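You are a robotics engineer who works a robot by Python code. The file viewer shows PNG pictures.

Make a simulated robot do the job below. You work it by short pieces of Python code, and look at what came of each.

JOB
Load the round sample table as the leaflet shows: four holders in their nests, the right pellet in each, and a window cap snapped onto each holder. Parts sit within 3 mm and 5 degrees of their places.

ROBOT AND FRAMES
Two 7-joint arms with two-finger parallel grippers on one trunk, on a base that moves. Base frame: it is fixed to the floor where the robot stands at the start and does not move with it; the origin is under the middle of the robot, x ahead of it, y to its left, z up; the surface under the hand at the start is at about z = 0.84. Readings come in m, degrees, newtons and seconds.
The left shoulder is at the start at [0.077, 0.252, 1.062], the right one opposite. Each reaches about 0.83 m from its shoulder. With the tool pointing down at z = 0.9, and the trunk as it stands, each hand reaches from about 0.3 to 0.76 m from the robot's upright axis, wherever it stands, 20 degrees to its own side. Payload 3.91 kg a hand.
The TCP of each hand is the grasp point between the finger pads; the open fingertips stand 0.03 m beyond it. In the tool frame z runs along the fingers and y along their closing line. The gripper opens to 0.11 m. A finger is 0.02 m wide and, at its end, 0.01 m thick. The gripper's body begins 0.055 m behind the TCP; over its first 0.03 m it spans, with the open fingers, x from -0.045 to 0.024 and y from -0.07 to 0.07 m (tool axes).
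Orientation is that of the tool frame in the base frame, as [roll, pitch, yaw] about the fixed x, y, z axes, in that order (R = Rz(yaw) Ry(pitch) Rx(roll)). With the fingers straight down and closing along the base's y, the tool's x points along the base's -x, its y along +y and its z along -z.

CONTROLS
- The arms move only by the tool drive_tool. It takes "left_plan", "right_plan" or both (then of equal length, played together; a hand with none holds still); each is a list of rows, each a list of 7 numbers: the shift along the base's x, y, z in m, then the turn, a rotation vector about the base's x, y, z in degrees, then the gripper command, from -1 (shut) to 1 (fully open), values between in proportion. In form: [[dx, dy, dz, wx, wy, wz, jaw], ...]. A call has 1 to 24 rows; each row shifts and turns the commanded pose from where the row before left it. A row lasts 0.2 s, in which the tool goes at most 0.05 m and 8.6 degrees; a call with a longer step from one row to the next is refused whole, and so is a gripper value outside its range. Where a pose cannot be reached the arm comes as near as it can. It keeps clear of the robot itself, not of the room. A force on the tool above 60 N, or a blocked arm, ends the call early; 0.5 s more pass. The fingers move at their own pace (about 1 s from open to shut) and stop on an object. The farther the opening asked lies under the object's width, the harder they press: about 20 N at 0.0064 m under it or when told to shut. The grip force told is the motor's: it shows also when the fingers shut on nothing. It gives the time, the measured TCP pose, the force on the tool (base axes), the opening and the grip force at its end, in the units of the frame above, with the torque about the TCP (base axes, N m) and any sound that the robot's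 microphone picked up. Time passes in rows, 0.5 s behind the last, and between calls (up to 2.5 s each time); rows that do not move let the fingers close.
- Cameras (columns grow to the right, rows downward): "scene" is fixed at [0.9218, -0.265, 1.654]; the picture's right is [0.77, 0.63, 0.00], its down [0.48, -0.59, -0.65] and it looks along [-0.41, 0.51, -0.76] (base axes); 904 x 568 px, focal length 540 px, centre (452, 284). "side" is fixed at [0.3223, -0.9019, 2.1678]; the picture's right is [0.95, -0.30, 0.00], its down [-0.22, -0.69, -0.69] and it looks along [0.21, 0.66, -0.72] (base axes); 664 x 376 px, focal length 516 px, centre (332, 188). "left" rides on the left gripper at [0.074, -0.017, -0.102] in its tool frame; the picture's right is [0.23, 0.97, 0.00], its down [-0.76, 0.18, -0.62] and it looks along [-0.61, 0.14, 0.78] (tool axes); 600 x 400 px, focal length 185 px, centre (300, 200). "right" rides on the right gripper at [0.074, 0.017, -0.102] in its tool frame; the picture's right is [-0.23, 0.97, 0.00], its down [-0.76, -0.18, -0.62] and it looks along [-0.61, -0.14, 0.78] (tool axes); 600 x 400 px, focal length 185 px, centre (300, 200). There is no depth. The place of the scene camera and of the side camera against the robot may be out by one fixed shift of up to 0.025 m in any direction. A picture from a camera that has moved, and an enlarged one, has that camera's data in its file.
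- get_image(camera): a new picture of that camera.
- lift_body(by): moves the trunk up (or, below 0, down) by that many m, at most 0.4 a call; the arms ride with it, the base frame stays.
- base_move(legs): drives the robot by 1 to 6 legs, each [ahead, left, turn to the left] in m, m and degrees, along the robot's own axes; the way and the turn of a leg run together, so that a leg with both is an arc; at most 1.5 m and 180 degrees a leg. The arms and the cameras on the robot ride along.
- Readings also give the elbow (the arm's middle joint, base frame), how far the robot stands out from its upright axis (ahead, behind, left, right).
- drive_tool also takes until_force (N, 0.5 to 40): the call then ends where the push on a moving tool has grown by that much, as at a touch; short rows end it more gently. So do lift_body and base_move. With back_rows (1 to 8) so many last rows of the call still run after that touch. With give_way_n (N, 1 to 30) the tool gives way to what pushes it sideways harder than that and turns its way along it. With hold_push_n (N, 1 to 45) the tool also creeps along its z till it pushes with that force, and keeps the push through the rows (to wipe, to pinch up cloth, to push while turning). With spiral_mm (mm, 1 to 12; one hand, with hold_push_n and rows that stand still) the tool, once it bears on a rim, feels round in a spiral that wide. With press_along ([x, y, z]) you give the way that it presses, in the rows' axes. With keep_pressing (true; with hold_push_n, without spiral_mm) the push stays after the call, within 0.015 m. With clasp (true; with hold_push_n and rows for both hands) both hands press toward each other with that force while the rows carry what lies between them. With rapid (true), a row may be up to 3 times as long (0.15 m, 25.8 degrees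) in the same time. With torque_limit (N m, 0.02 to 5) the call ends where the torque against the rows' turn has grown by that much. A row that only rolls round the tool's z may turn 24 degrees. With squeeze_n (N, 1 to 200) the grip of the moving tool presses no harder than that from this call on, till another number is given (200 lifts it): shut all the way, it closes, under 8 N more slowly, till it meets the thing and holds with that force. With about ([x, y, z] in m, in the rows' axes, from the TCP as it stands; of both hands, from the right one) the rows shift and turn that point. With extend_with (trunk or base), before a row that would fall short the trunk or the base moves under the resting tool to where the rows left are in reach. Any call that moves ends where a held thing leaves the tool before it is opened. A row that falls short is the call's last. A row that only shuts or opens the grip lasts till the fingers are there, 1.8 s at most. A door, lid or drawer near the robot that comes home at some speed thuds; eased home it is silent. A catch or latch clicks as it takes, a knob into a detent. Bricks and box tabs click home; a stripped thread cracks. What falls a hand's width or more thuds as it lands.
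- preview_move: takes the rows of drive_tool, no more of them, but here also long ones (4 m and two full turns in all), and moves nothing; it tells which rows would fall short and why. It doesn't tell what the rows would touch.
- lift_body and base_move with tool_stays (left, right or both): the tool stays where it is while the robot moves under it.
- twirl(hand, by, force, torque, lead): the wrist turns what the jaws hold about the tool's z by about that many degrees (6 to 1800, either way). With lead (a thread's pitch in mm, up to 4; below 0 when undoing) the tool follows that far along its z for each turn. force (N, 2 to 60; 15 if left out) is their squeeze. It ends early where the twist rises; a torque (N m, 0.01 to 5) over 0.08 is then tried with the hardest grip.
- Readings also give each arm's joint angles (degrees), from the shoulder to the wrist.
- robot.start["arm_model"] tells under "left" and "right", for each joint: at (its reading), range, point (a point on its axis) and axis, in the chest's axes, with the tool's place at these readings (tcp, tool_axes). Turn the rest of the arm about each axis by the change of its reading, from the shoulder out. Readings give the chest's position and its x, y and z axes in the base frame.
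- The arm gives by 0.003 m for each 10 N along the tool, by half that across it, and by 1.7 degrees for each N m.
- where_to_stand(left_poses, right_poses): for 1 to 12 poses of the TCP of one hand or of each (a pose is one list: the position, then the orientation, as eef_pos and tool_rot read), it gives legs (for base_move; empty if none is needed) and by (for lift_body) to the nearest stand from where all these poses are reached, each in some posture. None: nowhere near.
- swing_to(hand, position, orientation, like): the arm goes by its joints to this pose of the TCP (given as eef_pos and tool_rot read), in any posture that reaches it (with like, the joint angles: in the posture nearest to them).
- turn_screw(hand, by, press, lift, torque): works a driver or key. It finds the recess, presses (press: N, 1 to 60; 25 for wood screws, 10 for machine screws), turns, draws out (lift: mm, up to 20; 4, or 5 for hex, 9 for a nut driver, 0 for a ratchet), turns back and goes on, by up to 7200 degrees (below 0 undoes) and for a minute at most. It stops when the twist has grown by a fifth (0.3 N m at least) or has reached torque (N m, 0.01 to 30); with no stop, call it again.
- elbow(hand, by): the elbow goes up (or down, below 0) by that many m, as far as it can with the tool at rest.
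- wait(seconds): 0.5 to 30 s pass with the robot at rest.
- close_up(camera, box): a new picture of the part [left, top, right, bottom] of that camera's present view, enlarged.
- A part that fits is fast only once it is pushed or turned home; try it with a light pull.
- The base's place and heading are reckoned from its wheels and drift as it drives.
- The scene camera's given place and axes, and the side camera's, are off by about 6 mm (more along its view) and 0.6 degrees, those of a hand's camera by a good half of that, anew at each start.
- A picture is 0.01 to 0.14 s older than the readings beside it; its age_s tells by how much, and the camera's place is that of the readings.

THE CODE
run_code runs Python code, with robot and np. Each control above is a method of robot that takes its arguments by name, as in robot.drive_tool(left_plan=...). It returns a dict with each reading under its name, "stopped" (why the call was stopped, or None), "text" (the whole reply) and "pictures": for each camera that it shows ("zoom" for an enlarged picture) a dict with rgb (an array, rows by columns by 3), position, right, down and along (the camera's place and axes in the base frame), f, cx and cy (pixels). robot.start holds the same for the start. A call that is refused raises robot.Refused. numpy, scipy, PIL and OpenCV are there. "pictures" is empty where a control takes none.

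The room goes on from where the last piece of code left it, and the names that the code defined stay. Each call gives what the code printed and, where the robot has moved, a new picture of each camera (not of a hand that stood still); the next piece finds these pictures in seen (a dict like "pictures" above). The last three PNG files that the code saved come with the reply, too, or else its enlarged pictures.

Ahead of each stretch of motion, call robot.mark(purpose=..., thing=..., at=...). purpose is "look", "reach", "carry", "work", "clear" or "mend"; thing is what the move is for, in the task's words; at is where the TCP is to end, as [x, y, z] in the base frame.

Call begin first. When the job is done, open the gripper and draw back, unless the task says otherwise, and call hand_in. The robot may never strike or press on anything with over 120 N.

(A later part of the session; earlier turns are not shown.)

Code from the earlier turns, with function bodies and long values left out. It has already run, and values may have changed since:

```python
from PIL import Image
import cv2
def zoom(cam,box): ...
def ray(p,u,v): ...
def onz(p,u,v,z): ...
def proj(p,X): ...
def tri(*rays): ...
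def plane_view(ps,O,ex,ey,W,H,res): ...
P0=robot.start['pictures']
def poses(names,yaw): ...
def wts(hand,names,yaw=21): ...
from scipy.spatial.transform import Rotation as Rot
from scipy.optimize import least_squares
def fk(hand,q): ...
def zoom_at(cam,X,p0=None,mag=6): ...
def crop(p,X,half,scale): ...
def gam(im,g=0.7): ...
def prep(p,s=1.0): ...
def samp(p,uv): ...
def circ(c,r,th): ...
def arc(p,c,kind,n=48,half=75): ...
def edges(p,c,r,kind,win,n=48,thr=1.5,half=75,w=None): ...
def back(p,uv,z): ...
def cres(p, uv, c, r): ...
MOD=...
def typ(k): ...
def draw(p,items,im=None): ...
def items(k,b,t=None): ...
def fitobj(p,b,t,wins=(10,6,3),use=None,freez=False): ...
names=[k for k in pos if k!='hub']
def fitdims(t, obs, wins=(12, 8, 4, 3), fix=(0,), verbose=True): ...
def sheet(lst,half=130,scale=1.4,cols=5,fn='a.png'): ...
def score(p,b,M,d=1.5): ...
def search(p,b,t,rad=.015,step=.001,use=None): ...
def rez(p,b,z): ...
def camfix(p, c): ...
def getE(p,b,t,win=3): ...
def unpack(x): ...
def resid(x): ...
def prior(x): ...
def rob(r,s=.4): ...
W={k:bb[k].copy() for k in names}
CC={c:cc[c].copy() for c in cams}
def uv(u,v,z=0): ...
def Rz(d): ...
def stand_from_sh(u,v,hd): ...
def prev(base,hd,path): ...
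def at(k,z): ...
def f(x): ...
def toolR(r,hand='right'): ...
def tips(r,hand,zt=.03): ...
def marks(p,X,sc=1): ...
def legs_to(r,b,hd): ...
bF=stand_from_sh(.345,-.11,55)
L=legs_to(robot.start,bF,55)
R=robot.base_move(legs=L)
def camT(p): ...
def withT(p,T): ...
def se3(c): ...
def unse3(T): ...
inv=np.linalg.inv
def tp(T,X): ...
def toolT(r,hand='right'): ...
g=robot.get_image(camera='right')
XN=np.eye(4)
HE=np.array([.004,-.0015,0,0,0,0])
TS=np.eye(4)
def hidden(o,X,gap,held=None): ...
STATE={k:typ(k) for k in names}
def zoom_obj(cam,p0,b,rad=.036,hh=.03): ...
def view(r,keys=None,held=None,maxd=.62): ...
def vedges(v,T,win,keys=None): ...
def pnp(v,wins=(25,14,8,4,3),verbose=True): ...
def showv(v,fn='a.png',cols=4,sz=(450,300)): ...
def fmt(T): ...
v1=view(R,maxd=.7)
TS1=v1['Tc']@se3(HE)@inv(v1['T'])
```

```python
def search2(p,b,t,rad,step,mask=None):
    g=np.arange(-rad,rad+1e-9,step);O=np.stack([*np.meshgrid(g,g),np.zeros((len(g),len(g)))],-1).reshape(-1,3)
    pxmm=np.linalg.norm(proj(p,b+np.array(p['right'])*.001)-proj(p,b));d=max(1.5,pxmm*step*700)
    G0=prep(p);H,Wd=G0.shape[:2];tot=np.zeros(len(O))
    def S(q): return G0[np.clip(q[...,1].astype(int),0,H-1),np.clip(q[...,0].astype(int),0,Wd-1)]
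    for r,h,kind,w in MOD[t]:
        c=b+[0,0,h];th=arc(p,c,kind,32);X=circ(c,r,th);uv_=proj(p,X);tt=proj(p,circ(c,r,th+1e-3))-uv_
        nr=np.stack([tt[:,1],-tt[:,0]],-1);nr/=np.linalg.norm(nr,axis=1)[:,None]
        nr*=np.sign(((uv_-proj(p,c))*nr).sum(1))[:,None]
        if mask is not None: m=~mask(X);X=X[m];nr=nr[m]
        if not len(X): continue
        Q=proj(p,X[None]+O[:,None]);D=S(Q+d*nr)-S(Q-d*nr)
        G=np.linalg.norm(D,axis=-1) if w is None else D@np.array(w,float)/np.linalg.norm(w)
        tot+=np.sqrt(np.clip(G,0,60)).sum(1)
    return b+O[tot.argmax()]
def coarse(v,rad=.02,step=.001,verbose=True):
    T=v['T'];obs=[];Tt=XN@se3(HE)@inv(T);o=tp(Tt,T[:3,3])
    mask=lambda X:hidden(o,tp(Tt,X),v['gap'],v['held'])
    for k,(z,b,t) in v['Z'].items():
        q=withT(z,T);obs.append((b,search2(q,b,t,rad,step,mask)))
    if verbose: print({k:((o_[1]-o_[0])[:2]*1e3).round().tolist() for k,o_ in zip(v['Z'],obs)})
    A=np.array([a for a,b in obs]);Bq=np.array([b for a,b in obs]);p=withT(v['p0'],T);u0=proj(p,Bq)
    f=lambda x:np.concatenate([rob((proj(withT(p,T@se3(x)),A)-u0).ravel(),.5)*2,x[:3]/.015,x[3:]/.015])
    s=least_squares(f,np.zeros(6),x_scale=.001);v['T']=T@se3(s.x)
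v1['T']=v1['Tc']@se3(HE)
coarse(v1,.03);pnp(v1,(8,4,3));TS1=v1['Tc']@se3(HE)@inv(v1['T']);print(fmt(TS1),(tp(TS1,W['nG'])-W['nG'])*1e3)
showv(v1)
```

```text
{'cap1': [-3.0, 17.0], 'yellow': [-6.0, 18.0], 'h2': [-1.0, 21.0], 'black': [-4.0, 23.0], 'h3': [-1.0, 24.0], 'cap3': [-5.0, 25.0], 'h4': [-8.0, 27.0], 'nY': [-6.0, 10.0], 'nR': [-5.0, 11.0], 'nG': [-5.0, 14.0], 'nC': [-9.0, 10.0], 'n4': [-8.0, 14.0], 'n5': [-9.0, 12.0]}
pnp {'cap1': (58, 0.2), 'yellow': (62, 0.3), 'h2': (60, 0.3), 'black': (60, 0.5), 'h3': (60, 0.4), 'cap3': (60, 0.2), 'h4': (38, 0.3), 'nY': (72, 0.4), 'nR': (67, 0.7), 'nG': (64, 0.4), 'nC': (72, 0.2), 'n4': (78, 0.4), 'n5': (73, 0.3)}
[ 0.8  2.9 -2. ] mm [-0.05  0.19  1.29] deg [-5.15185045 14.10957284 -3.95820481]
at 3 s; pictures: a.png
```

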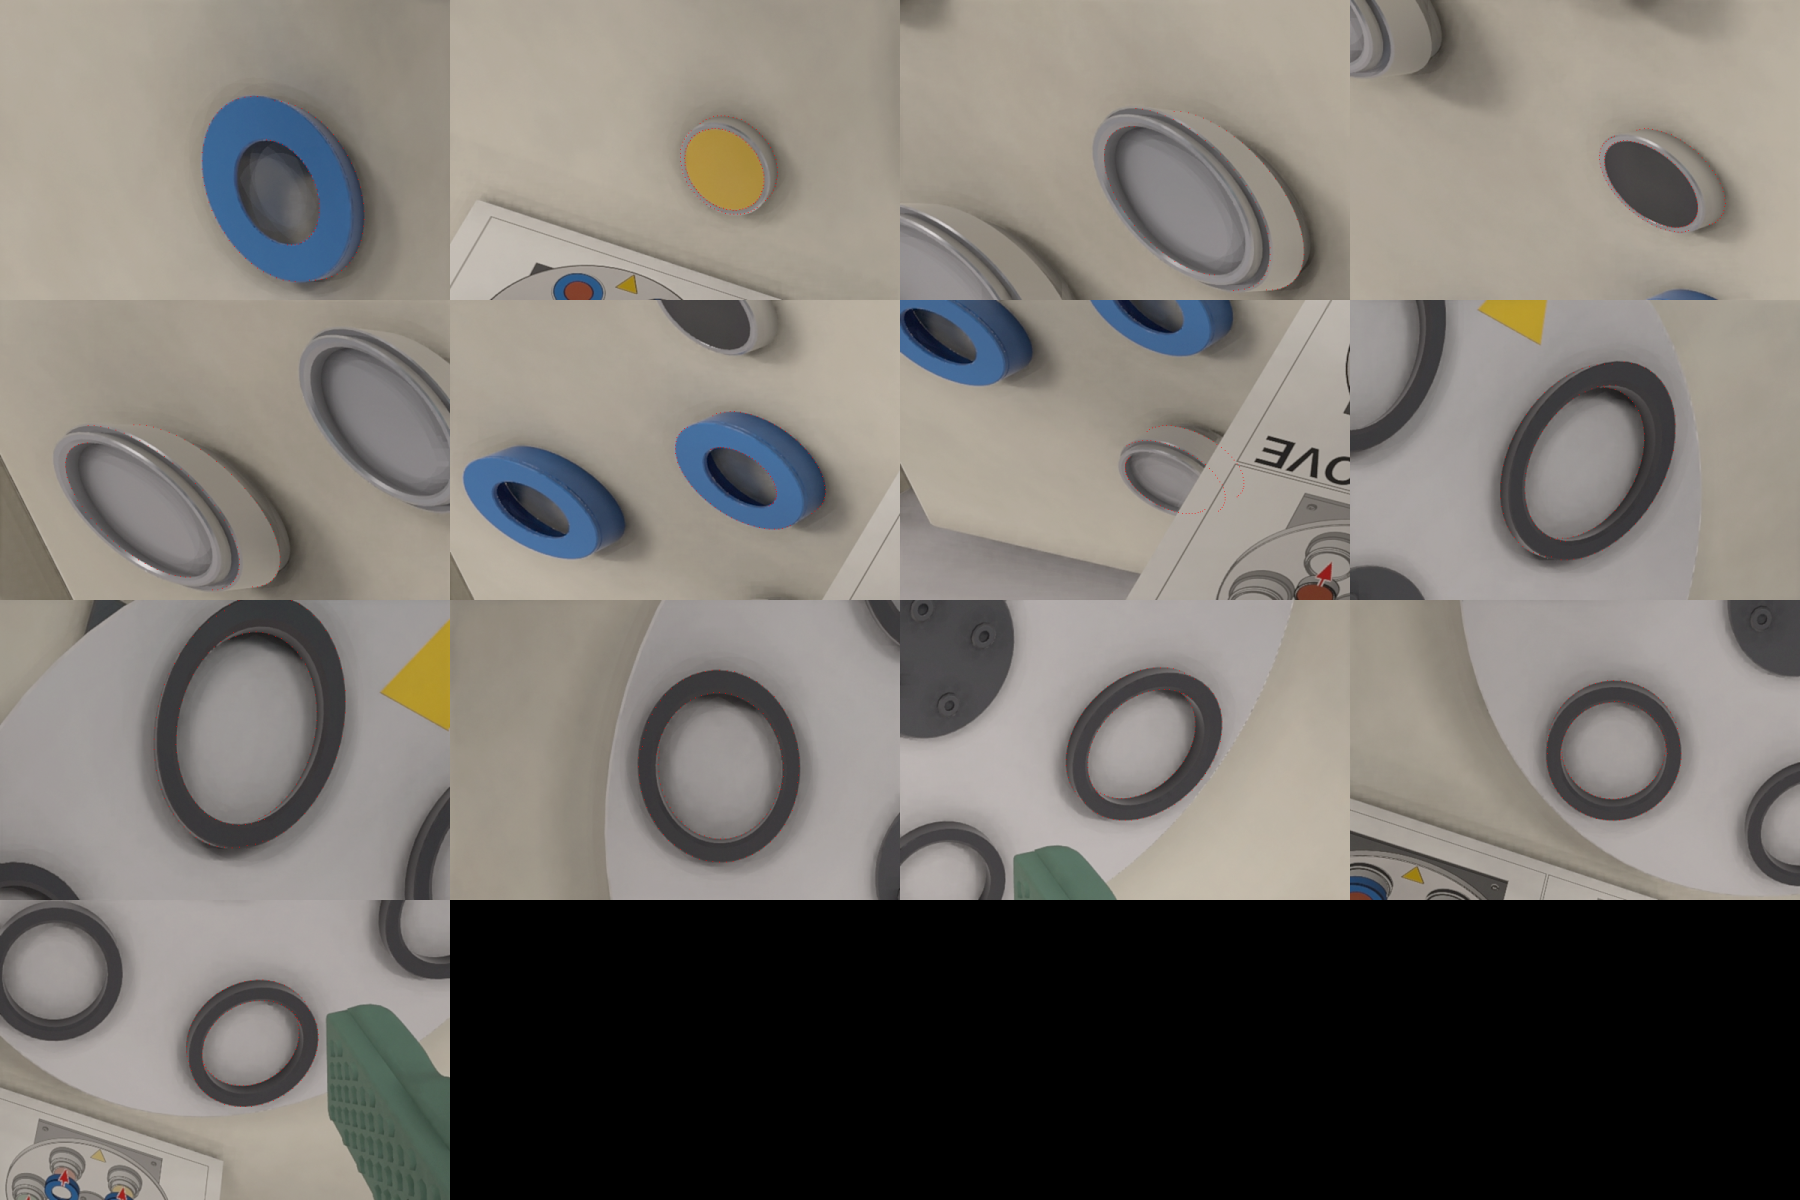

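```python
def zbox(cam,u,v,mag=6):
    w,h=(600,400) if cam in('left','right') else (904,568) if cam=='scene' else (664,376)
    return zoom(cam,[u-w/mag/2,v-h/mag/2,u+w/mag/2,v+h/mag/2])
fa=zbox('right',232,188);fb=zbox('right',368,158)
def big(p,l,t,w,h,s): return cv2.resize(gam(p['rgb'][t:t+h,l:l+w],.6),None,fx=s,fy=s,interpolation=cv2.INTER_CUBIC)
Image.fromarray(np.hstack([big(fa,200,100,200,220,4),big(fb,200,100,200,220,4)])).save('a.png')
print([(fa[k],fb[k]) for k in('f','cx','cy')])
```

```text
[(1111.7, 1111.7), (708.0, -108.0), (272.0, 452.0)]
at 3 s; pictures: a.png
```

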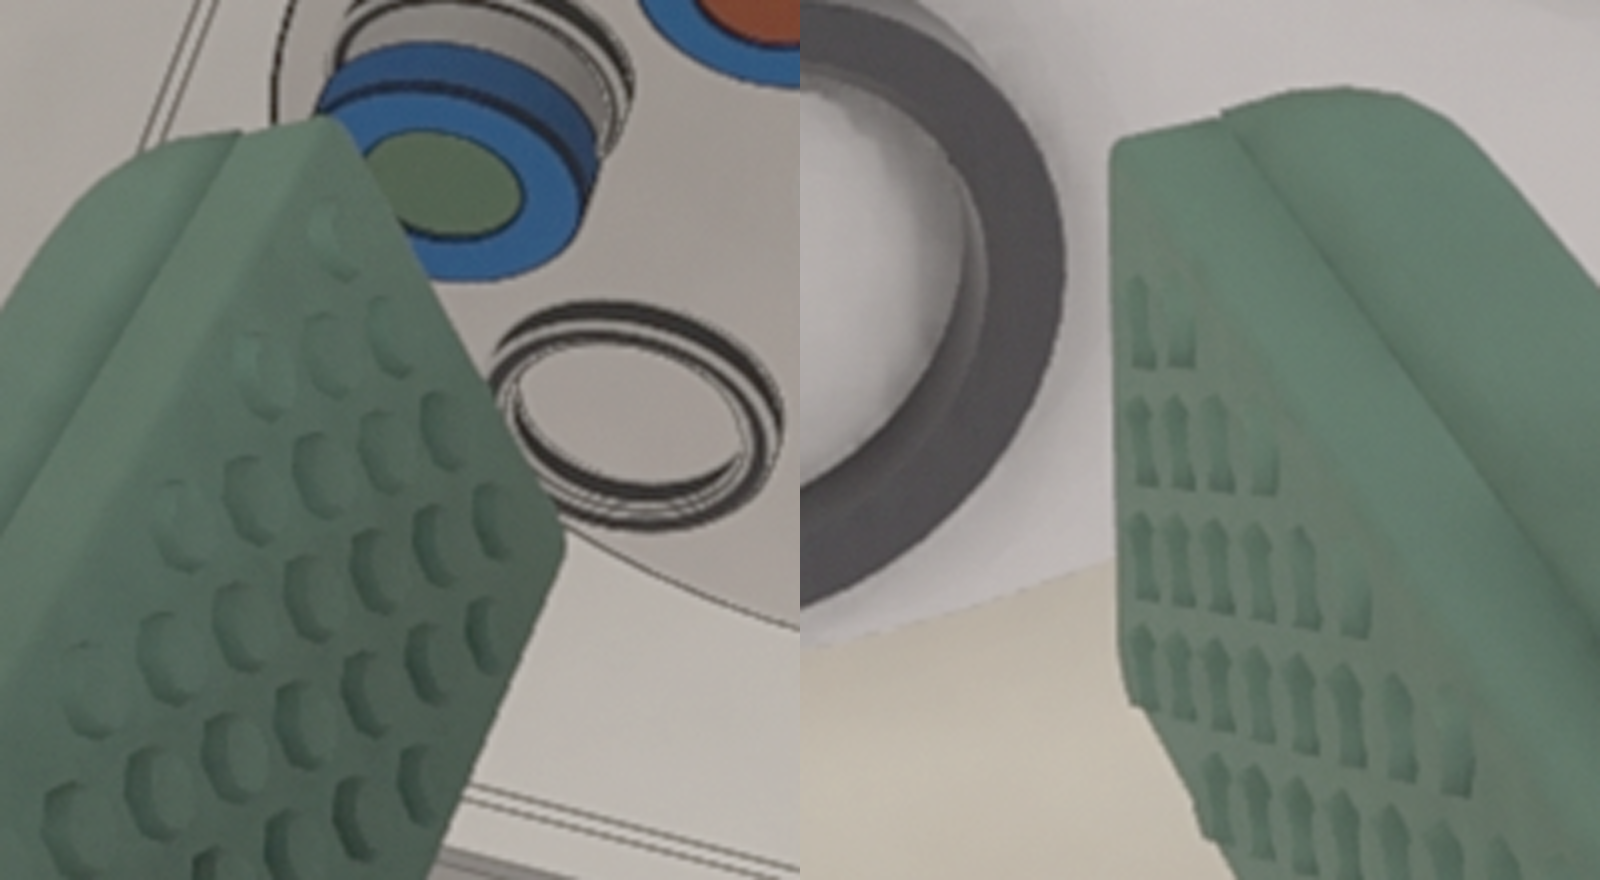

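```python
FC=[(fa,(200+337/4,100+113/4),(1,-1)),(fa,(200+572/4,100+535/4),(-1,-1)),(fb,(200+308/4,100+142/4),(1,1)),(fb,(200+320/4,100+678/4),(-1,1))]
VIEWS=[(v1,0)];TSS=[TS1.copy()]
def handeye(verbose=True):
    global HE,TS,SCL
    n=len(TSS);ctr=np.array([.58,.28,.86])
    def un(x): return x[:6],x[6],x[7],[se3(x[8+6*i:14+6*i]) for i in range(n)]
    def parts(x):
        he,hw,sc_,ts=un(x);X=XN@se3(he);a=[];b=[]
        for p,px,(sx,sy) in FC: a.append((proj(withT(p,X),np.array([sx*hw,sy*.05505,.03]))-px)/1.5)
        for v,i in VIEWS:
            T=v['T'].copy();T[:3,3]=ctr+(T[:3,3]-ctr)*(1+sc_)
            D=inv(v['Tc']@se3(he)@inv(X))@(ts[i]@T@inv(X))
            b.append(unse3(D)/np.array([.0005]*3+[np.radians(.15)]*3))
        pr=[he[:3]/.003,he[3:]/np.radians(.35),[(hw-.01)/.0005,sc_/.003]]+[x[11+6*i:13+6*i]/np.radians(.1) for i in range(n)]
        return a,b,pr
    x0=np.concatenate([HE,[.01,0],*[unse3(T) for T in TSS]])
    s=least_squares(lambda x:np.concatenate([np.concatenate(p) for p in parts(x)]),x0,x_scale=.001)
    HE,hw,SCL,ts=un(s.x)
    for i in range(n): TSS[i]=ts[i]
    TS=TSS[-1];a,b,pr=parts(s.x)
    if verbose:
        print('HE',fmt(se3(HE)),'hw',round(hw*1e3,2),'scale',round(SCL,4),'corners',np.round(np.array(a)*1.5,1).tolist())
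        for T in TSS: print('TS',fmt(T),((tp(T,ctr)-ctr)*1e3).round(1))
        for r_ in b[-6:]: print(' view',(r_[:3]*.5).round(1),(r_[3:]*.15).round(2))
handeye()
# motion helpers
CMD=dict(p=np.array(R['right_eef_pos']),R=toolR(R),j=1.0)
def Rdown(yaw): return Rot.from_euler('xyz',[180,0,180+yaw],degrees=True).as_matrix()
def jaw(gap): return float(np.clip(gap/.055-1,-1,1))
def path_rows(pts,Rt=None,j=None,vmax=.045,rad=.03,turn_end=1.0,j_start=0.,j_end=1.,ease=True,n=None):
    P=[CMD['p']]+[np.array(p,float) for p in pts];D=[P[0]]
    for i in range(1,len(P)-1):
        a,b,c=P[i-1],P[i],P[i+1];ra=min(rad,np.linalg.norm(b-a)/2,np.linalg.norm(c-b)/2)
        p0=b+(a-b)/np.linalg.norm(a-b)*ra;p1=b+(c-b)/np.linalg.norm(c-b)*ra
        D+=[(1-t)**2*p0+2*t*(1-t)*b+t*t*p1 for t in np.linspace(0,1,8)]
    D=np.array(D+[P[-1]]);s=np.concatenate([[0],np.cumsum(np.linalg.norm(np.diff(D,axis=0),axis=1)+1e-9)])
    rv=Rot.from_matrix((Rt if Rt is not None else CMD['R'])@CMD['R'].T).as_rotvec(degrees=True)
    if n is None: n=max(int(np.ceil(s[-1]/vmax))+(1 if ease else 0),int(np.ceil(np.linalg.norm(rv)/8/turn_end)),1)
    w=np.ones(n)
    if ease and n>=3: w[0]=w[-1]=.5
    f=np.concatenate([[0],np.cumsum(w)/w.sum()]);Q=np.stack([np.interp(f*s[-1],s,D[:,i]) for i in range(3)],1)
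    tt=np.arange(n+1)/n;fr=np.clip(tt/turn_end,0,1);j=CMD['j'] if j is None else j
    fj=np.clip((tt-j_start)/max(j_end-j_start,1e-6),0,1)
    return [[*map(float,Q[i+1]-Q[i]),*map(float,rv*(fr[i+1]-fr[i])),float(CMD['j']+(j-CMD['j'])*fj[i+1])] for i in range(n)]
def brief(r):
    print('t',r['t'],'pos',r['right_eef_pos'],'rot',r['right_tool_rot'],'F',r['right_wrist_force'],'M',r['right_moment'],'gap',r['right_finger_gap'],'grip',r['right_grip_force'],'stopped',r['stopped'])
    ex=[l for l in r['text'].split('\n') if not l.startswith(('t:','left_','right_','trunk','robot x','stands','chest'))]
    if ex: print('  ',ex)
def drive(rows,**kw):
    global R
    R=robot.drive_tool(right_plan=rows,**kw)
    for r_ in rows:
        CMD['p']=CMD['p']+np.array(r_[:3]);CMD['R']=Rot.from_rotvec(r_[3:6],degrees=True).as_matrix()@CMD['R'];CMD['j']=r_[6]
    brief(R)
    if R['stopped'] or kw.get('hold_push_n'): CMD['p']=np.array(R['right_eef_pos'])
    else: print('   cmd-meas mm',((CMD['p']-R['right_eef_pos'])*1e3).round(1))
    return R
def mark(purpose,thing,p): robot.mark(purpose=purpose,thing=thing,at=[round(float(a),4) for a in p])
def Bs(k,h=0): return tp(TS,W[k]+[0,0,h])
tgt=Bs('h2',.03+.045)
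rows=path_rows([tgt+[-.02,.04,.07],tgt],Rdown(25),jaw(.075),turn_end=.85)
print(len(rows),robot.preview_move(right_plan=rows)['text'],tgt)
```

```text
HE [ 3.4 -1.1 -2.4] mm [-0.14 -0.   -0.12] deg hw 9.63 scale -0.0 corners [[-0.1, -1.0], [0.1, 1.3], [0.5, 0.6], [-0.4, -0.9]]
TS [ 4.8  2.1 -1.6] mm [-0.    0.01  1.38] deg [-1.9 16.1 -1.7]
 view [0. 0. 0.] [ 0.02 -0.02  0.  ]
11 every row is in reach [0.65665492 0.12553354 0.91242039]
at 3 s; pictures: scene, side
```

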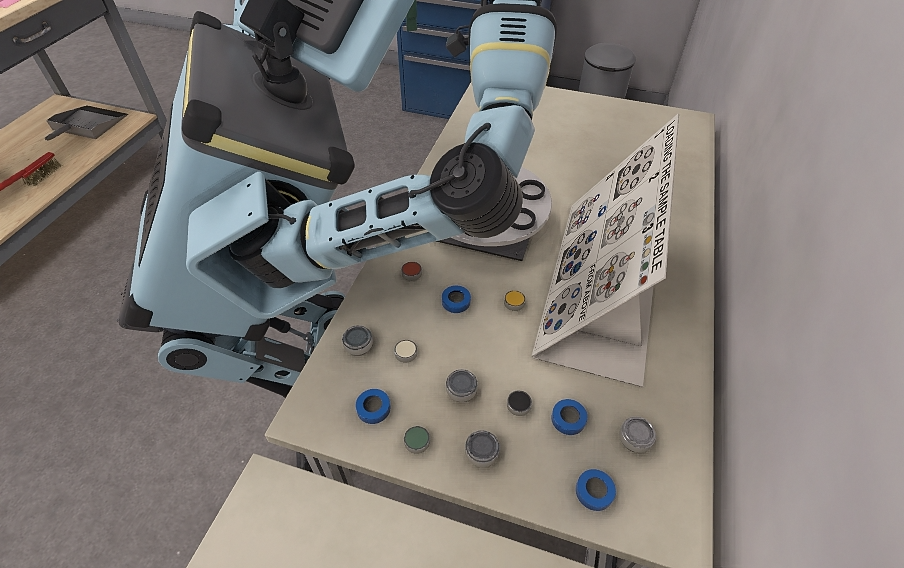

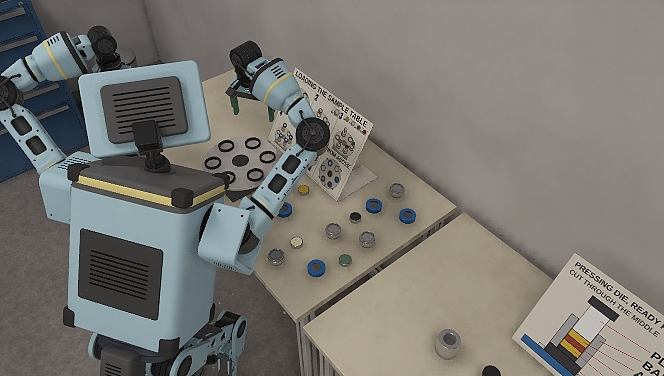

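```python
Tt=v1['Tc']@inv(XN);CMD['p']=Tt[:3,3].copy();CMD['R']=Rdown(56.2)
rows=path_rows([tgt+[-.02,.04,.07],tgt],Rdown(25),jaw(.075),turn_end=.85)
mark('reach','holder',Bs('h2',.042))
drive(rows);print(R['right_joint angles'],R['right_elbow'])
v2=view(R,maxd=.45);coarse(v2,.008,.0005);pnp(v2,(8,4,3));showv(v2)
VIEWS.append((v2,0));handeye()
print(fmt(inv(toolT(R))@v2['Tc']@inv(XN)))
```

```text
t 5.6 pos [0.6564, 0.1284, 0.9121] rot [179.9, -0.1, -155.2] F [0.2, -0.7, -0.1] M [-0.02, 0.0, -0.01] gap 0.0749 grip 0.1 stopped None
   ["right joints allow a turn about the tool's z of: [280.0, -50.0]"]
   cmd-meas mm [ 0.3 -2.9  0.3]
[133.5, 99.6, -91.2, 132.4, -84.7, 98.4, -115.5] [0.6221, -0.1721, 1.0544]
{'cap1': [-1.0, 0.0], 'yellow': [-1.0, 0.0], 'h2': [-1.0, 0.0], 'black': [-2.0, -1.0], 'green': [-1.0, 0.0]}
pnp {'cap1': (30, 0.7), 'yellow': (66, 0.6), 'h2': (58, 0.3), 'black': (15, 0.5), 'green': (72, 0.7)}
HE [ 3.6 -1.1 -2.4] mm [-0.14 -0.08 -0.09] deg hw 9.63 scale -0.0003 corners [[-0.1, -0.8], [0.2, 1.5], [0.3, 0.4], [-0.4, -1.1]]
TS [ 3.7  2.9 -1.4] mm [-0.01  0.02  1.29] deg [-2.4 16.  -1.7]
 view [0.1 0.1 0. ] [-0.04 -0.02  0.03]
 view [-0.1 -0.  -0. ] [ 0.02 -0.    0.04]
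[ 0.3 -1.5  1. ] mm [-0.05 -0.03 -0.09] deg
at 6 s; pictures: scene, right, side, a.png
```

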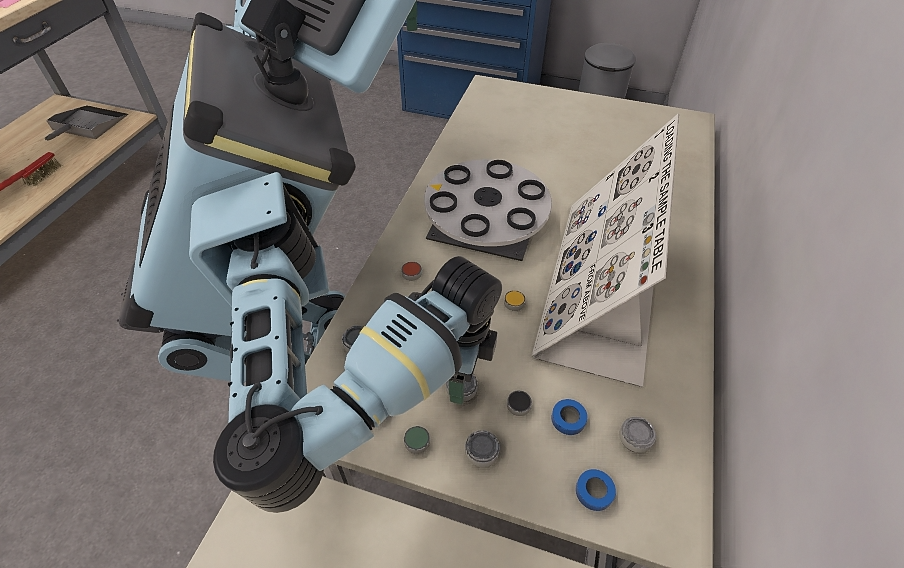

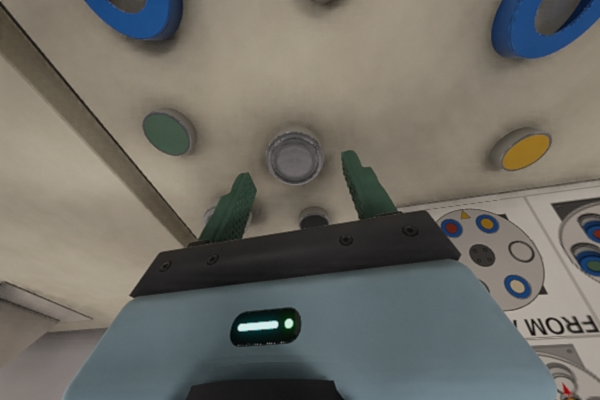

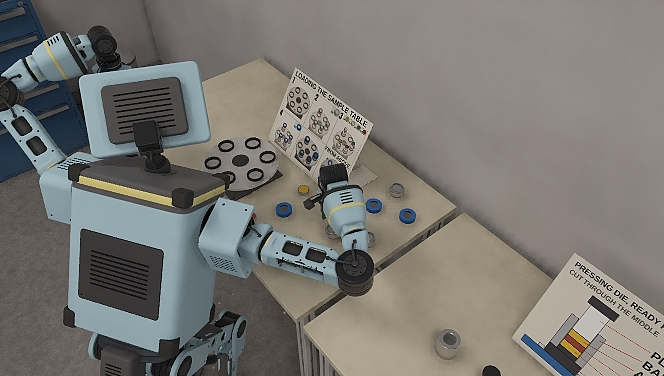

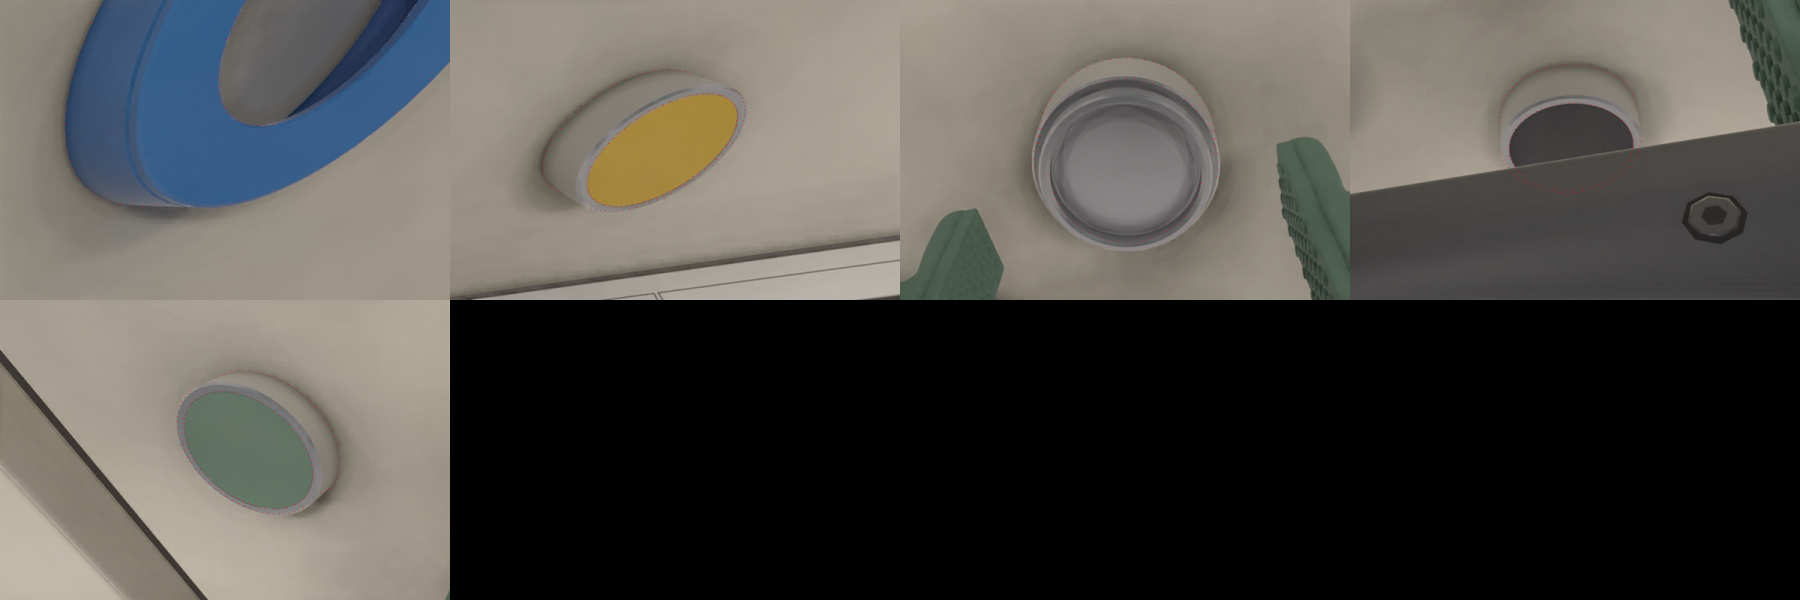

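```python
def Xc(): return XN@se3(HE)
def toolW(v): return v['T']@inv(Xc())
def rel(v,X): return TS[:3,:3]@(np.asarray(X)-toolW(v)[:3,3])
def sync(v):
    Tt=v['Tc']@inv(XN);print('settled cmd-meas',((CMD['p']-Tt[:3,3])*1e3).round(1),Rot.from_matrix(CMD['R']@Tt[:3,:3].T).as_rotvec(degrees=True).round(2))
    CMD['p']=Tt[:3,3].copy();CMD['R']=Tt[:3,:3].copy()
sync(v2)
d=rel(v2,W['h2']+[0,0,.043]);print(d*1e3)
g=CMD['p']+d
mark('reach','holder',g)
rows=path_rows([g],Rdown(25),jaw(.066),n=3)
rows+=[[0,0,0,0,0,0,jaw(.066)],[0,0,0,0,0,0,-1]]
drive(rows)
STATE['h2']=None
MOD['hol']=[[.02055,.0292,'far',[1,1,1]],[.026,.0098,'near',[-1,-1,-1]],[.0254,.0249,'near',[1,1,1]]]
def heldfit(t,guess,fn='b.png',wins=(14,8,4,3),freez=False,show=True):
    # place of the held part in a frame with origin at the TCP, x,y = -x_tool, y_tool, z up
    F=np.diag([-1.,1,-1,1]);T=F@Xc()
    p0=withT(robot.get_image(camera='right')['pictures']['right'],T)
    b=np.array(guess,float);z=withT(zoom_obj('right',p0,b),T);gap=R['right_finger_gap'];o=Xc()[:3,3]
    for win in wins:
        E=[]
        for r,h,kind,w in MOD[t]:
            e=edges(z,b+[0,0,h],r,kind,win,n=64,w=w,thr=2.,half=65)
            if len(e): e=e[~hidden(o,tp(F,back(z,e,b[2]+h)),gap+.001)]
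            if len(e): E.append((e,r,h))
        f=lambda x:np.concatenate([cres(z,e,np.array([x[0],x[1],(x[2] if freez else b[2])+h]),r) for e,r,h in E])
        s=least_squares(f,b if freez else b[:2],loss='soft_l1',f_scale=.7,x_scale=.001);b[:len(s.x)]=s.x
    print('held',(b*1e3).round(2),'res',np.median(abs(s.fun)).round(2),len(s.fun))
    if show: Image.fromarray(cv2.resize(draw(z,items(None,b,t)),None,fx=1.5,fy=1.5)).save(fn)
    return b
hb=heldfit('hol',[0,0,-.043],freez=True);hb=heldfit('hol',[0,0,-.043])
```

```text
settled cmd-meas [-0.1 -1.4  1.4] [-0.1  -0.12  0.11]
[ -1.02972247  -1.6301464  -30.68817931]
t 7.6 pos [0.6559, 0.1253, 0.8818] rot [-180.0, -0.1, -155.1] F [-0.3, -1.0, 0.0] M [0.0, -0.03, -0.01] gap 0.0505 grip 20.1 stopped None
   ["right joints allow a turn about the tool's z of: [280.0, -50.0]"]
   cmd-meas mm [-0.2  0.  -1.4]
held [ -1.76   0.14 -39.84] res 0.45 87
held [ -0.67  -0.21 -43.  ] res 0.36 68
at 8 s; pictures: scene, right, side, b.png
```

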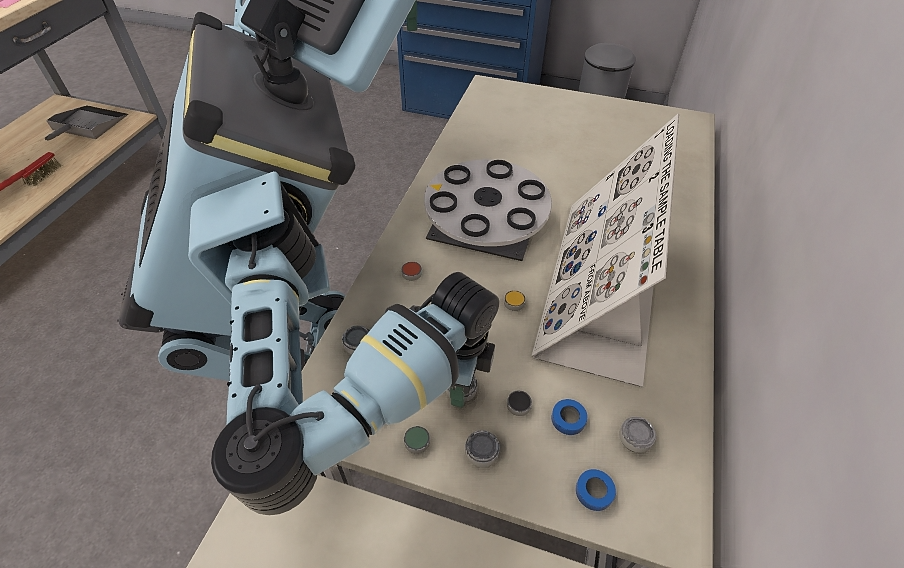

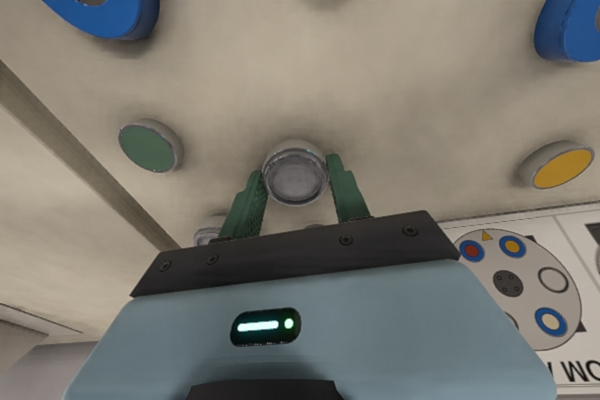

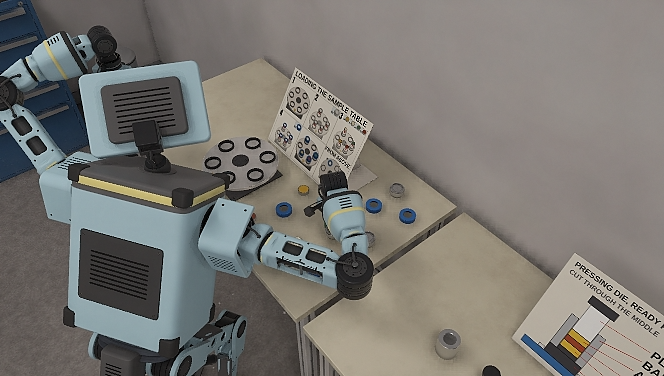

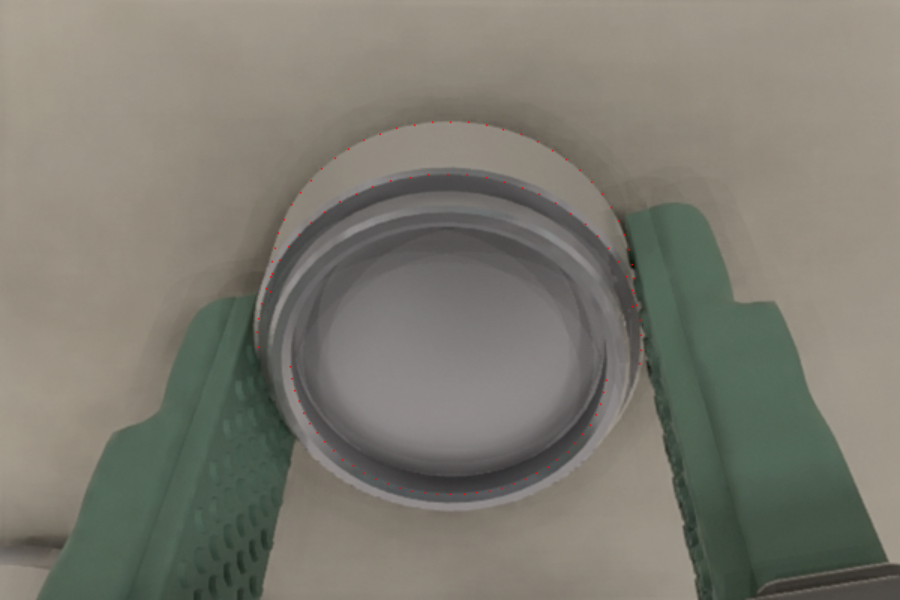

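```python
def nowtool():
    return camT(robot.get_image(camera='right')['pictures']['right'])@inv(XN)
Tt=nowtool();print((inv(TS)@Tt)[:3,3]-W['h2'])
hz=float((inv(TS)@Tt)[2,3]-W['h2'][2]);hb=heldfit('hol',[0,0,-hz],show=False)
def carry(nest,h,yaw,up=.05,zc=None,via=(),hb=None):
    end=Bs(nest,h)-(Rz(yaw)@np.array([hb[0],hb[1],hb[2]]))
    p=CMD['p'];zc=zc or end[2]+.035
    pts=[[p[0],p[1],p[2]+up]]+[np.array(a) for a in via]
    dirn=end-pts[-1];dirn[2]=0;Ld=np.linalg.norm(dirn);dirn/=Ld
    if not len(via): a=np.array(pts[-1])+dirn*min(.1,Ld*.4);a[2]=zc;pts.append(a)
    pts+=[[end[0],end[1],zc],end]
    return path_rows(pts,Rdown(yaw),-1 if CMD['j']<=-.99 else CMD['j'],rad=.03,turn_end=.85,vmax=.042),end
rows,end=carry('nC',.0093+.012,55,hb=hb)
print(len(rows),robot.preview_move(right_plan=rows)['text'])
mark('carry','holder',end-[0,0,.0213])
drive(rows);print(R['right_joint angles'],R['right_elbow'])
HB={'hol':([-.027,-.027,.012],[.027,.027,.046]),'pel':([-.021,-.021,.022],[.021,.021,.039]),'cap':([-.029,-.029,.016],[.029,.029,.037])}
v3=view(R,held=HB['hol'],maxd=.45);coarse(v3,.005,.0005);pnp(v3,(8,4,3));showv(v3)
VIEWS.append((v3,0));handeye();hb2=heldfit('hol',hb)
```

```text
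[ 0.00086869 -0.00012789  0.04630383]
held [  0.49  -0.67 -46.3 ] res 0.5 57
16 every row is in reach
t 11.2 pos [0.3816, 0.5821, 0.9642] rot [-179.9, 0.2, -125.1] F [-0.7, 0.9, -1.2] M [0.0, 0.01, -0.02] gap 0.0505 grip 19.9 stopped None
   ["right joints allow a turn about the tool's z of: [300.0, -60.0]"]
   cmd-meas mm [ 0.4 -1.2 -1.9]
[135.0, 2.2, -92.1, 70.0, -77.8, 92.7, -110.9] [0.5279, 0.312, 1.1326]
{'yellow': [3.0, -1.0], 'nY': [2.0, 0.0], 'nG': [3.0, -1.0], 'n4': [3.0, -1.0], 'n5': [3.0, 0.0]}
pnp {'yellow': (54, 0.4), 'nG': (69, 0.4), 'n4': (78, 0.4), 'n5': (26, 0.3)}
HE [ 3.5 -1.1 -2.4] mm [-0.15 -0.07 -0.04] deg hw 9.63 scale -0.0018 corners [[-0.0, -0.3], [0.4, 1.9], [0.1, 0.1], [-0.5, -1.4]]
TS [ 3.   5.4 -0.7] mm [0.1  0.05 1.21] deg [-2.4 16.2 -0.7]
 view [ 0.  -0.5 -0.6] [-0.08 -0.08  0.06]
 view [-0.1  0.3 -0.4] [-0.05 -0.01  0.08]
 view [0.2 0.3 1. ] [0.05 0.07 0.04]
held [  0.29  -0.64 -46.3 ] res 0.98 72
at 11 s; pictures: scene, right, side, a.png, b.png
```

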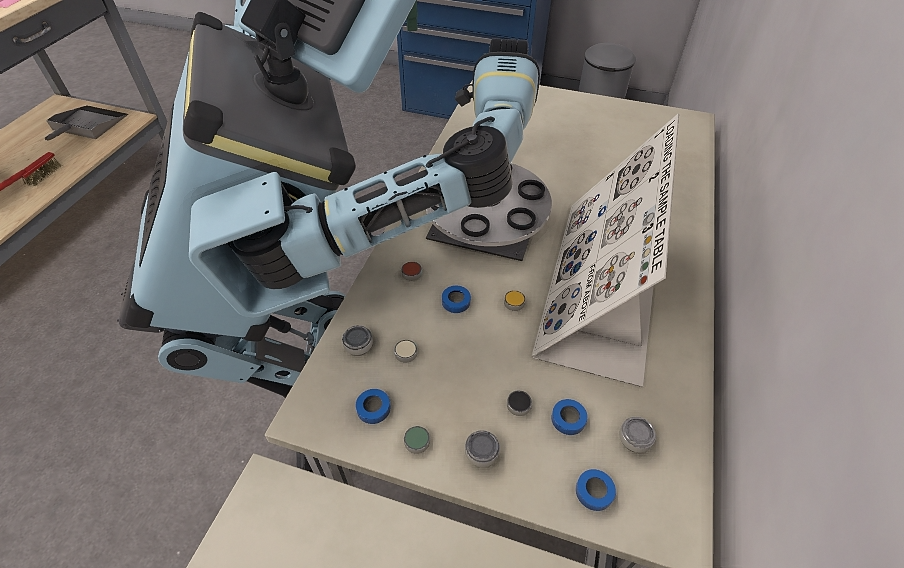

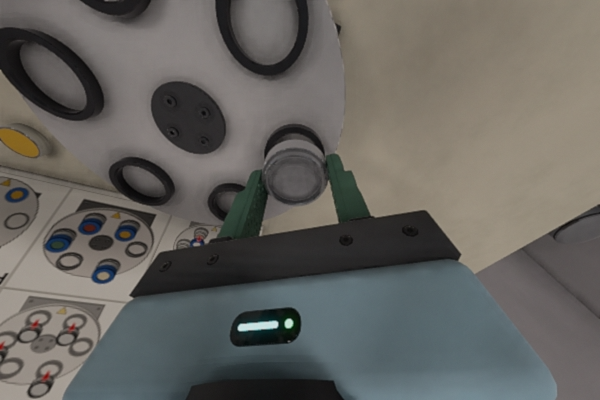

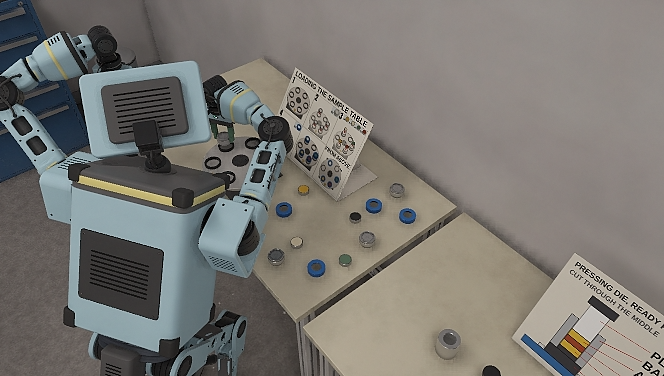

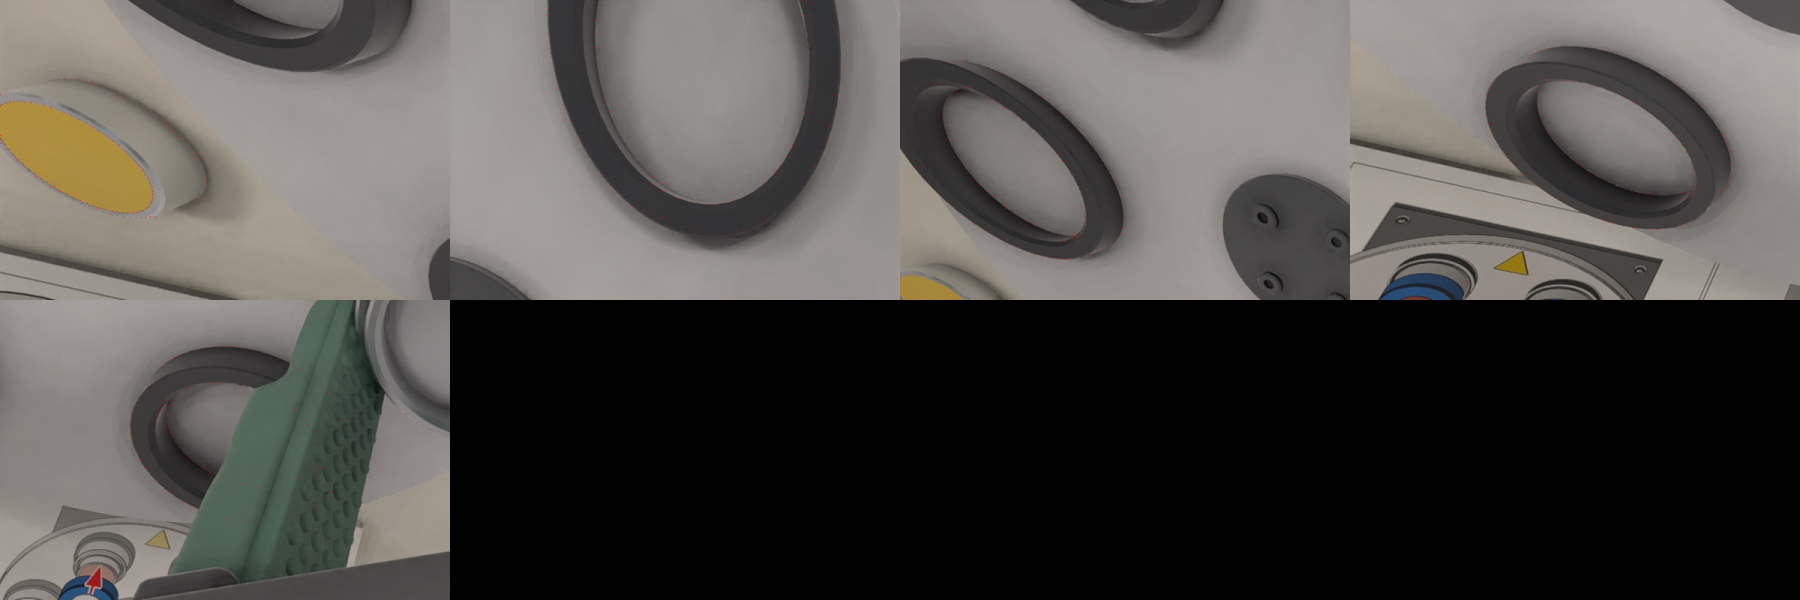

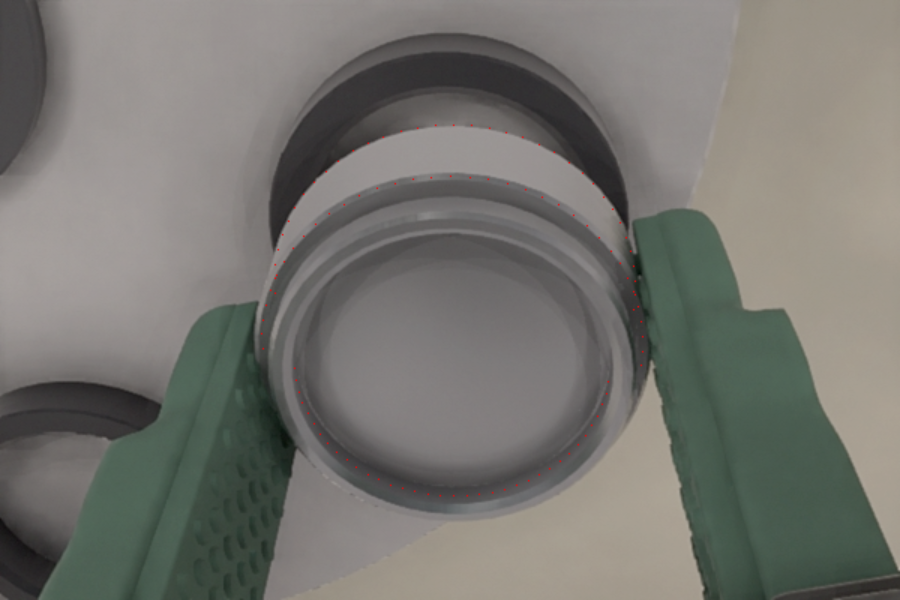

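```python
def fixedview(cam,b,mag=6):
    p0=camfix(P0[cam],CC[cam]);return camfix(zoom_at(cam,b,p0=p0,mag=mag),CC[cam])
def leftview(keys,b):
    p0=robot.get_image(camera='left')['pictures']['left'];T=inv(TS)@camT(p0)@se3(np.array([.0027,0,0,0,0,0]))
    v=dict(T=T,gap=5,held=None,Z={},p0=p0)
    for k in keys:
        z=zoom_obj('left',withT(p0,T),W[k])
        if z is not None: v['Z'][k]=(z,W[k].copy(),STATE[k])
    coarse(v,.012,.001,verbose=False);pnp(v,(8,4,3))
    return v
bh=tp(toolW(v3)@np.diag([-1.,1,-1,1]),[-.001,0,-.042]);print(bh-W['nC'])
pS=fixedview('side',bh);vl=leftview(['nY','nR','nG','n4','n5'],bh)
pL=withT(zoom_obj('left',withT(vl['p0'],vl['T']),bh),vl['T'])
pR=withT(zoom_obj('right',withT(v3['p0'],v3['T']),bh),v3['T'])
ims=[crop({**p,'rgb':draw(p,items(None,bh,'hol')+[(bh,.022,'near')]+items('nC',W['nC']))},bh+[0,0,.005],h,300/h) for p,h in((pS,90),(pL,180),(pR,200))]
Image.fromarray(np.hstack(ims)).save('a.png')
```

```text
[-2.75339336e-03 -6.56166599e-05  2.63508125e-02]
pnp {'nY': (80, 0.3), 'nR': (80, 0.3), 'nG': (80, 0.2), 'n4': (72, 0.4), 'n5': (42, 0.6)}
at 11 s; pictures: a.png
```

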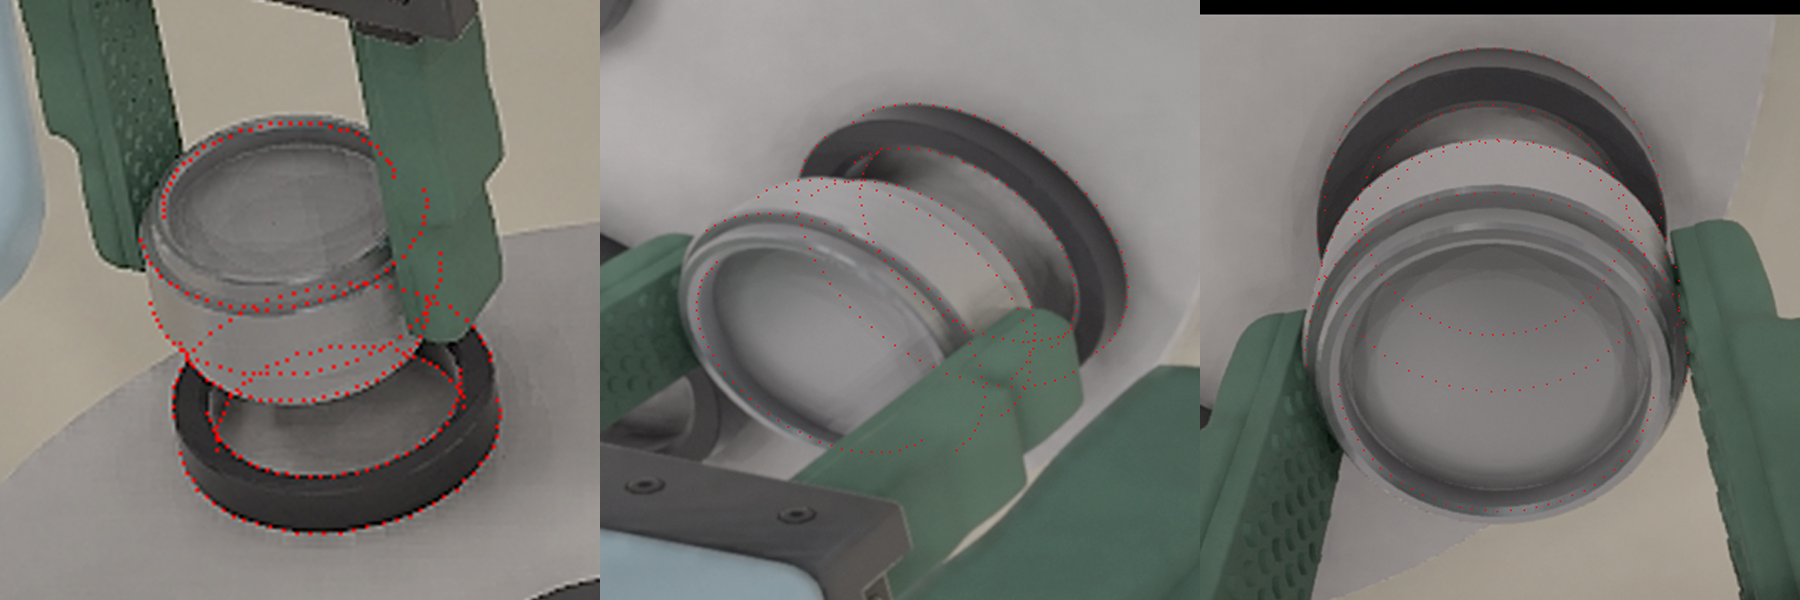

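```python
def multifit(pics,t,b,v,wins=(5,3,2),M=None,verbose=True):
    b=np.array(b,float);Ti=inv(toolW(v));M=M or MOD[t]
    for win in wins:
        E=[]
        for p in pics:
            for r,h,kind,w in M:
                e=edges(p,b+[0,0,h],r,kind,win,n=64,w=w,thr=2.,half=70)
                if len(e): e=e[~hidden(tp(Ti,p['position']),tp(Ti,back(p,e,b[2]+h)),v['gap']+.001)]
                if len(e): E.append((p,e,r,h))
        s=least_squares(lambda x:np.concatenate([cres(p,e,x+[0,0,h],r) for p,e,r,h in E]),b,loss='soft_l1',f_scale=.5,x_scale=.001);b=s.x
    if verbose: print('multi: in tool',(tp(np.diag([-1.,1,-1,1])@Ti,b)*1e3).round(2),'res',np.median(abs(s.fun)).round(2),len(s.fun))
    return b
for pics in ([pS,pR],[pL,pR],[pS,pL],[pS,pL,pR]):
    b=multifit(pics,'hol',bh,v3);print(((b-W['nC'])*1e3).round(2))
d=TS[:3,:3]@(W['nC']-b);print(d)
print('tool in model vs CMD',(tp(TS,toolW(v3)[:3,3])-CMD['p'])*1e3, Rot.from_matrix(toolW(v3)[:3,:3]).as_euler('xyz',degrees=True))
```

```text
multi: in tool [ -0.57  -0.27 -43.52] res 0.27 119
[-2.28  0.12 24.83]
multi: in tool [ -0.69  -0.3  -43.27] res 0.55 124
[-2.330e+00  1.000e-02  2.508e+01]
multi: in tool [ -0.89  -0.47 -43.02] res 0.42 102
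[-2.3  -0.25 25.34]
multi: in tool [ -0.69  -0.29 -43.29] res 0.47 172
[-2.330e+00  1.000e-02  2.506e+01]
[ 2.30717797e-03  8.04904240e-05 -2.50613162e-02]
tool in model vs CMD [-0.99379456  0.9284443   2.32645002] [-1.79911559e+02  1.44574880e-01 -1.26365213e+02]
at 11 s; pictures: none, as the robot has not moved
```

```python
def lower_rows(d,extra,first=.008,step=.005):
    tot=-d[2]+extra;n=int(np.ceil((tot-first)/step))
    return [[float(d[0]),float(d[1]),-first,0,0,0,CMD['j']]]+[[0,0,float(-(tot-first)/n),0,0,0,CMD['j']] for i in range(n)]
mark('carry','holder',CMD['p']+d)
drive(lower_rows(d,.001),until_force=7)
STATE['nC']=None
v4=view(R,held=HB['hol'],maxd=.45);pnp(v4,(8,4,3))
bh=tp(toolW(v4)@np.diag([-1.,1,-1,1]),[-.0007,-.0003,-.0433]);print((bh-W['nC'])*1e3)
pS=fixedview('side',bh);pL=withT(zoom_obj('left',withT(vl['p0'],vl['T']),bh),vl['T']);pR=withT(zoom_obj('right',withT(v4['p0'],v4['T']),bh),v4['T'])
b=multifit([pS,pL,pR],'hol',bh,v4);print(((b-W['nC'])*1e3).round(2))
ims=[crop({**p,'rgb':draw(p,items(None,b,'hol'))},b+[0,0,.015],h,300/h) for p,h in((pS,90),(pL,180),(pR,200))]
Image.fromarray(np.hstack(ims)).save('a.png')
```

```text
t 12.7 pos [0.3858, 0.5829, 0.9395] rot [-179.9, 0.2, -125.1] F [0.0, 0.5, 4.1] M [-0.03, -0.05, 0.04] gap 0.0505 grip 20.2 stopped None
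   ["right joints allow a turn about the tool's z of: [300.0, -60.0]"]
   cmd-meas mm [-1.5 -1.9 -3.3]
pnp {'yellow': (29, 0.3), 'nG': (46, 0.2), 'n4': (79, 0.4), 'n5': (25, 0.4)}
[1.00217748 0.22953395 0.37436423]
multi: in tool [ -0.63  -0.32 -43.21] res 0.44 191
[1.06 0.28 0.47]
at 13 s; pictures: scene, right, side, a.png
```

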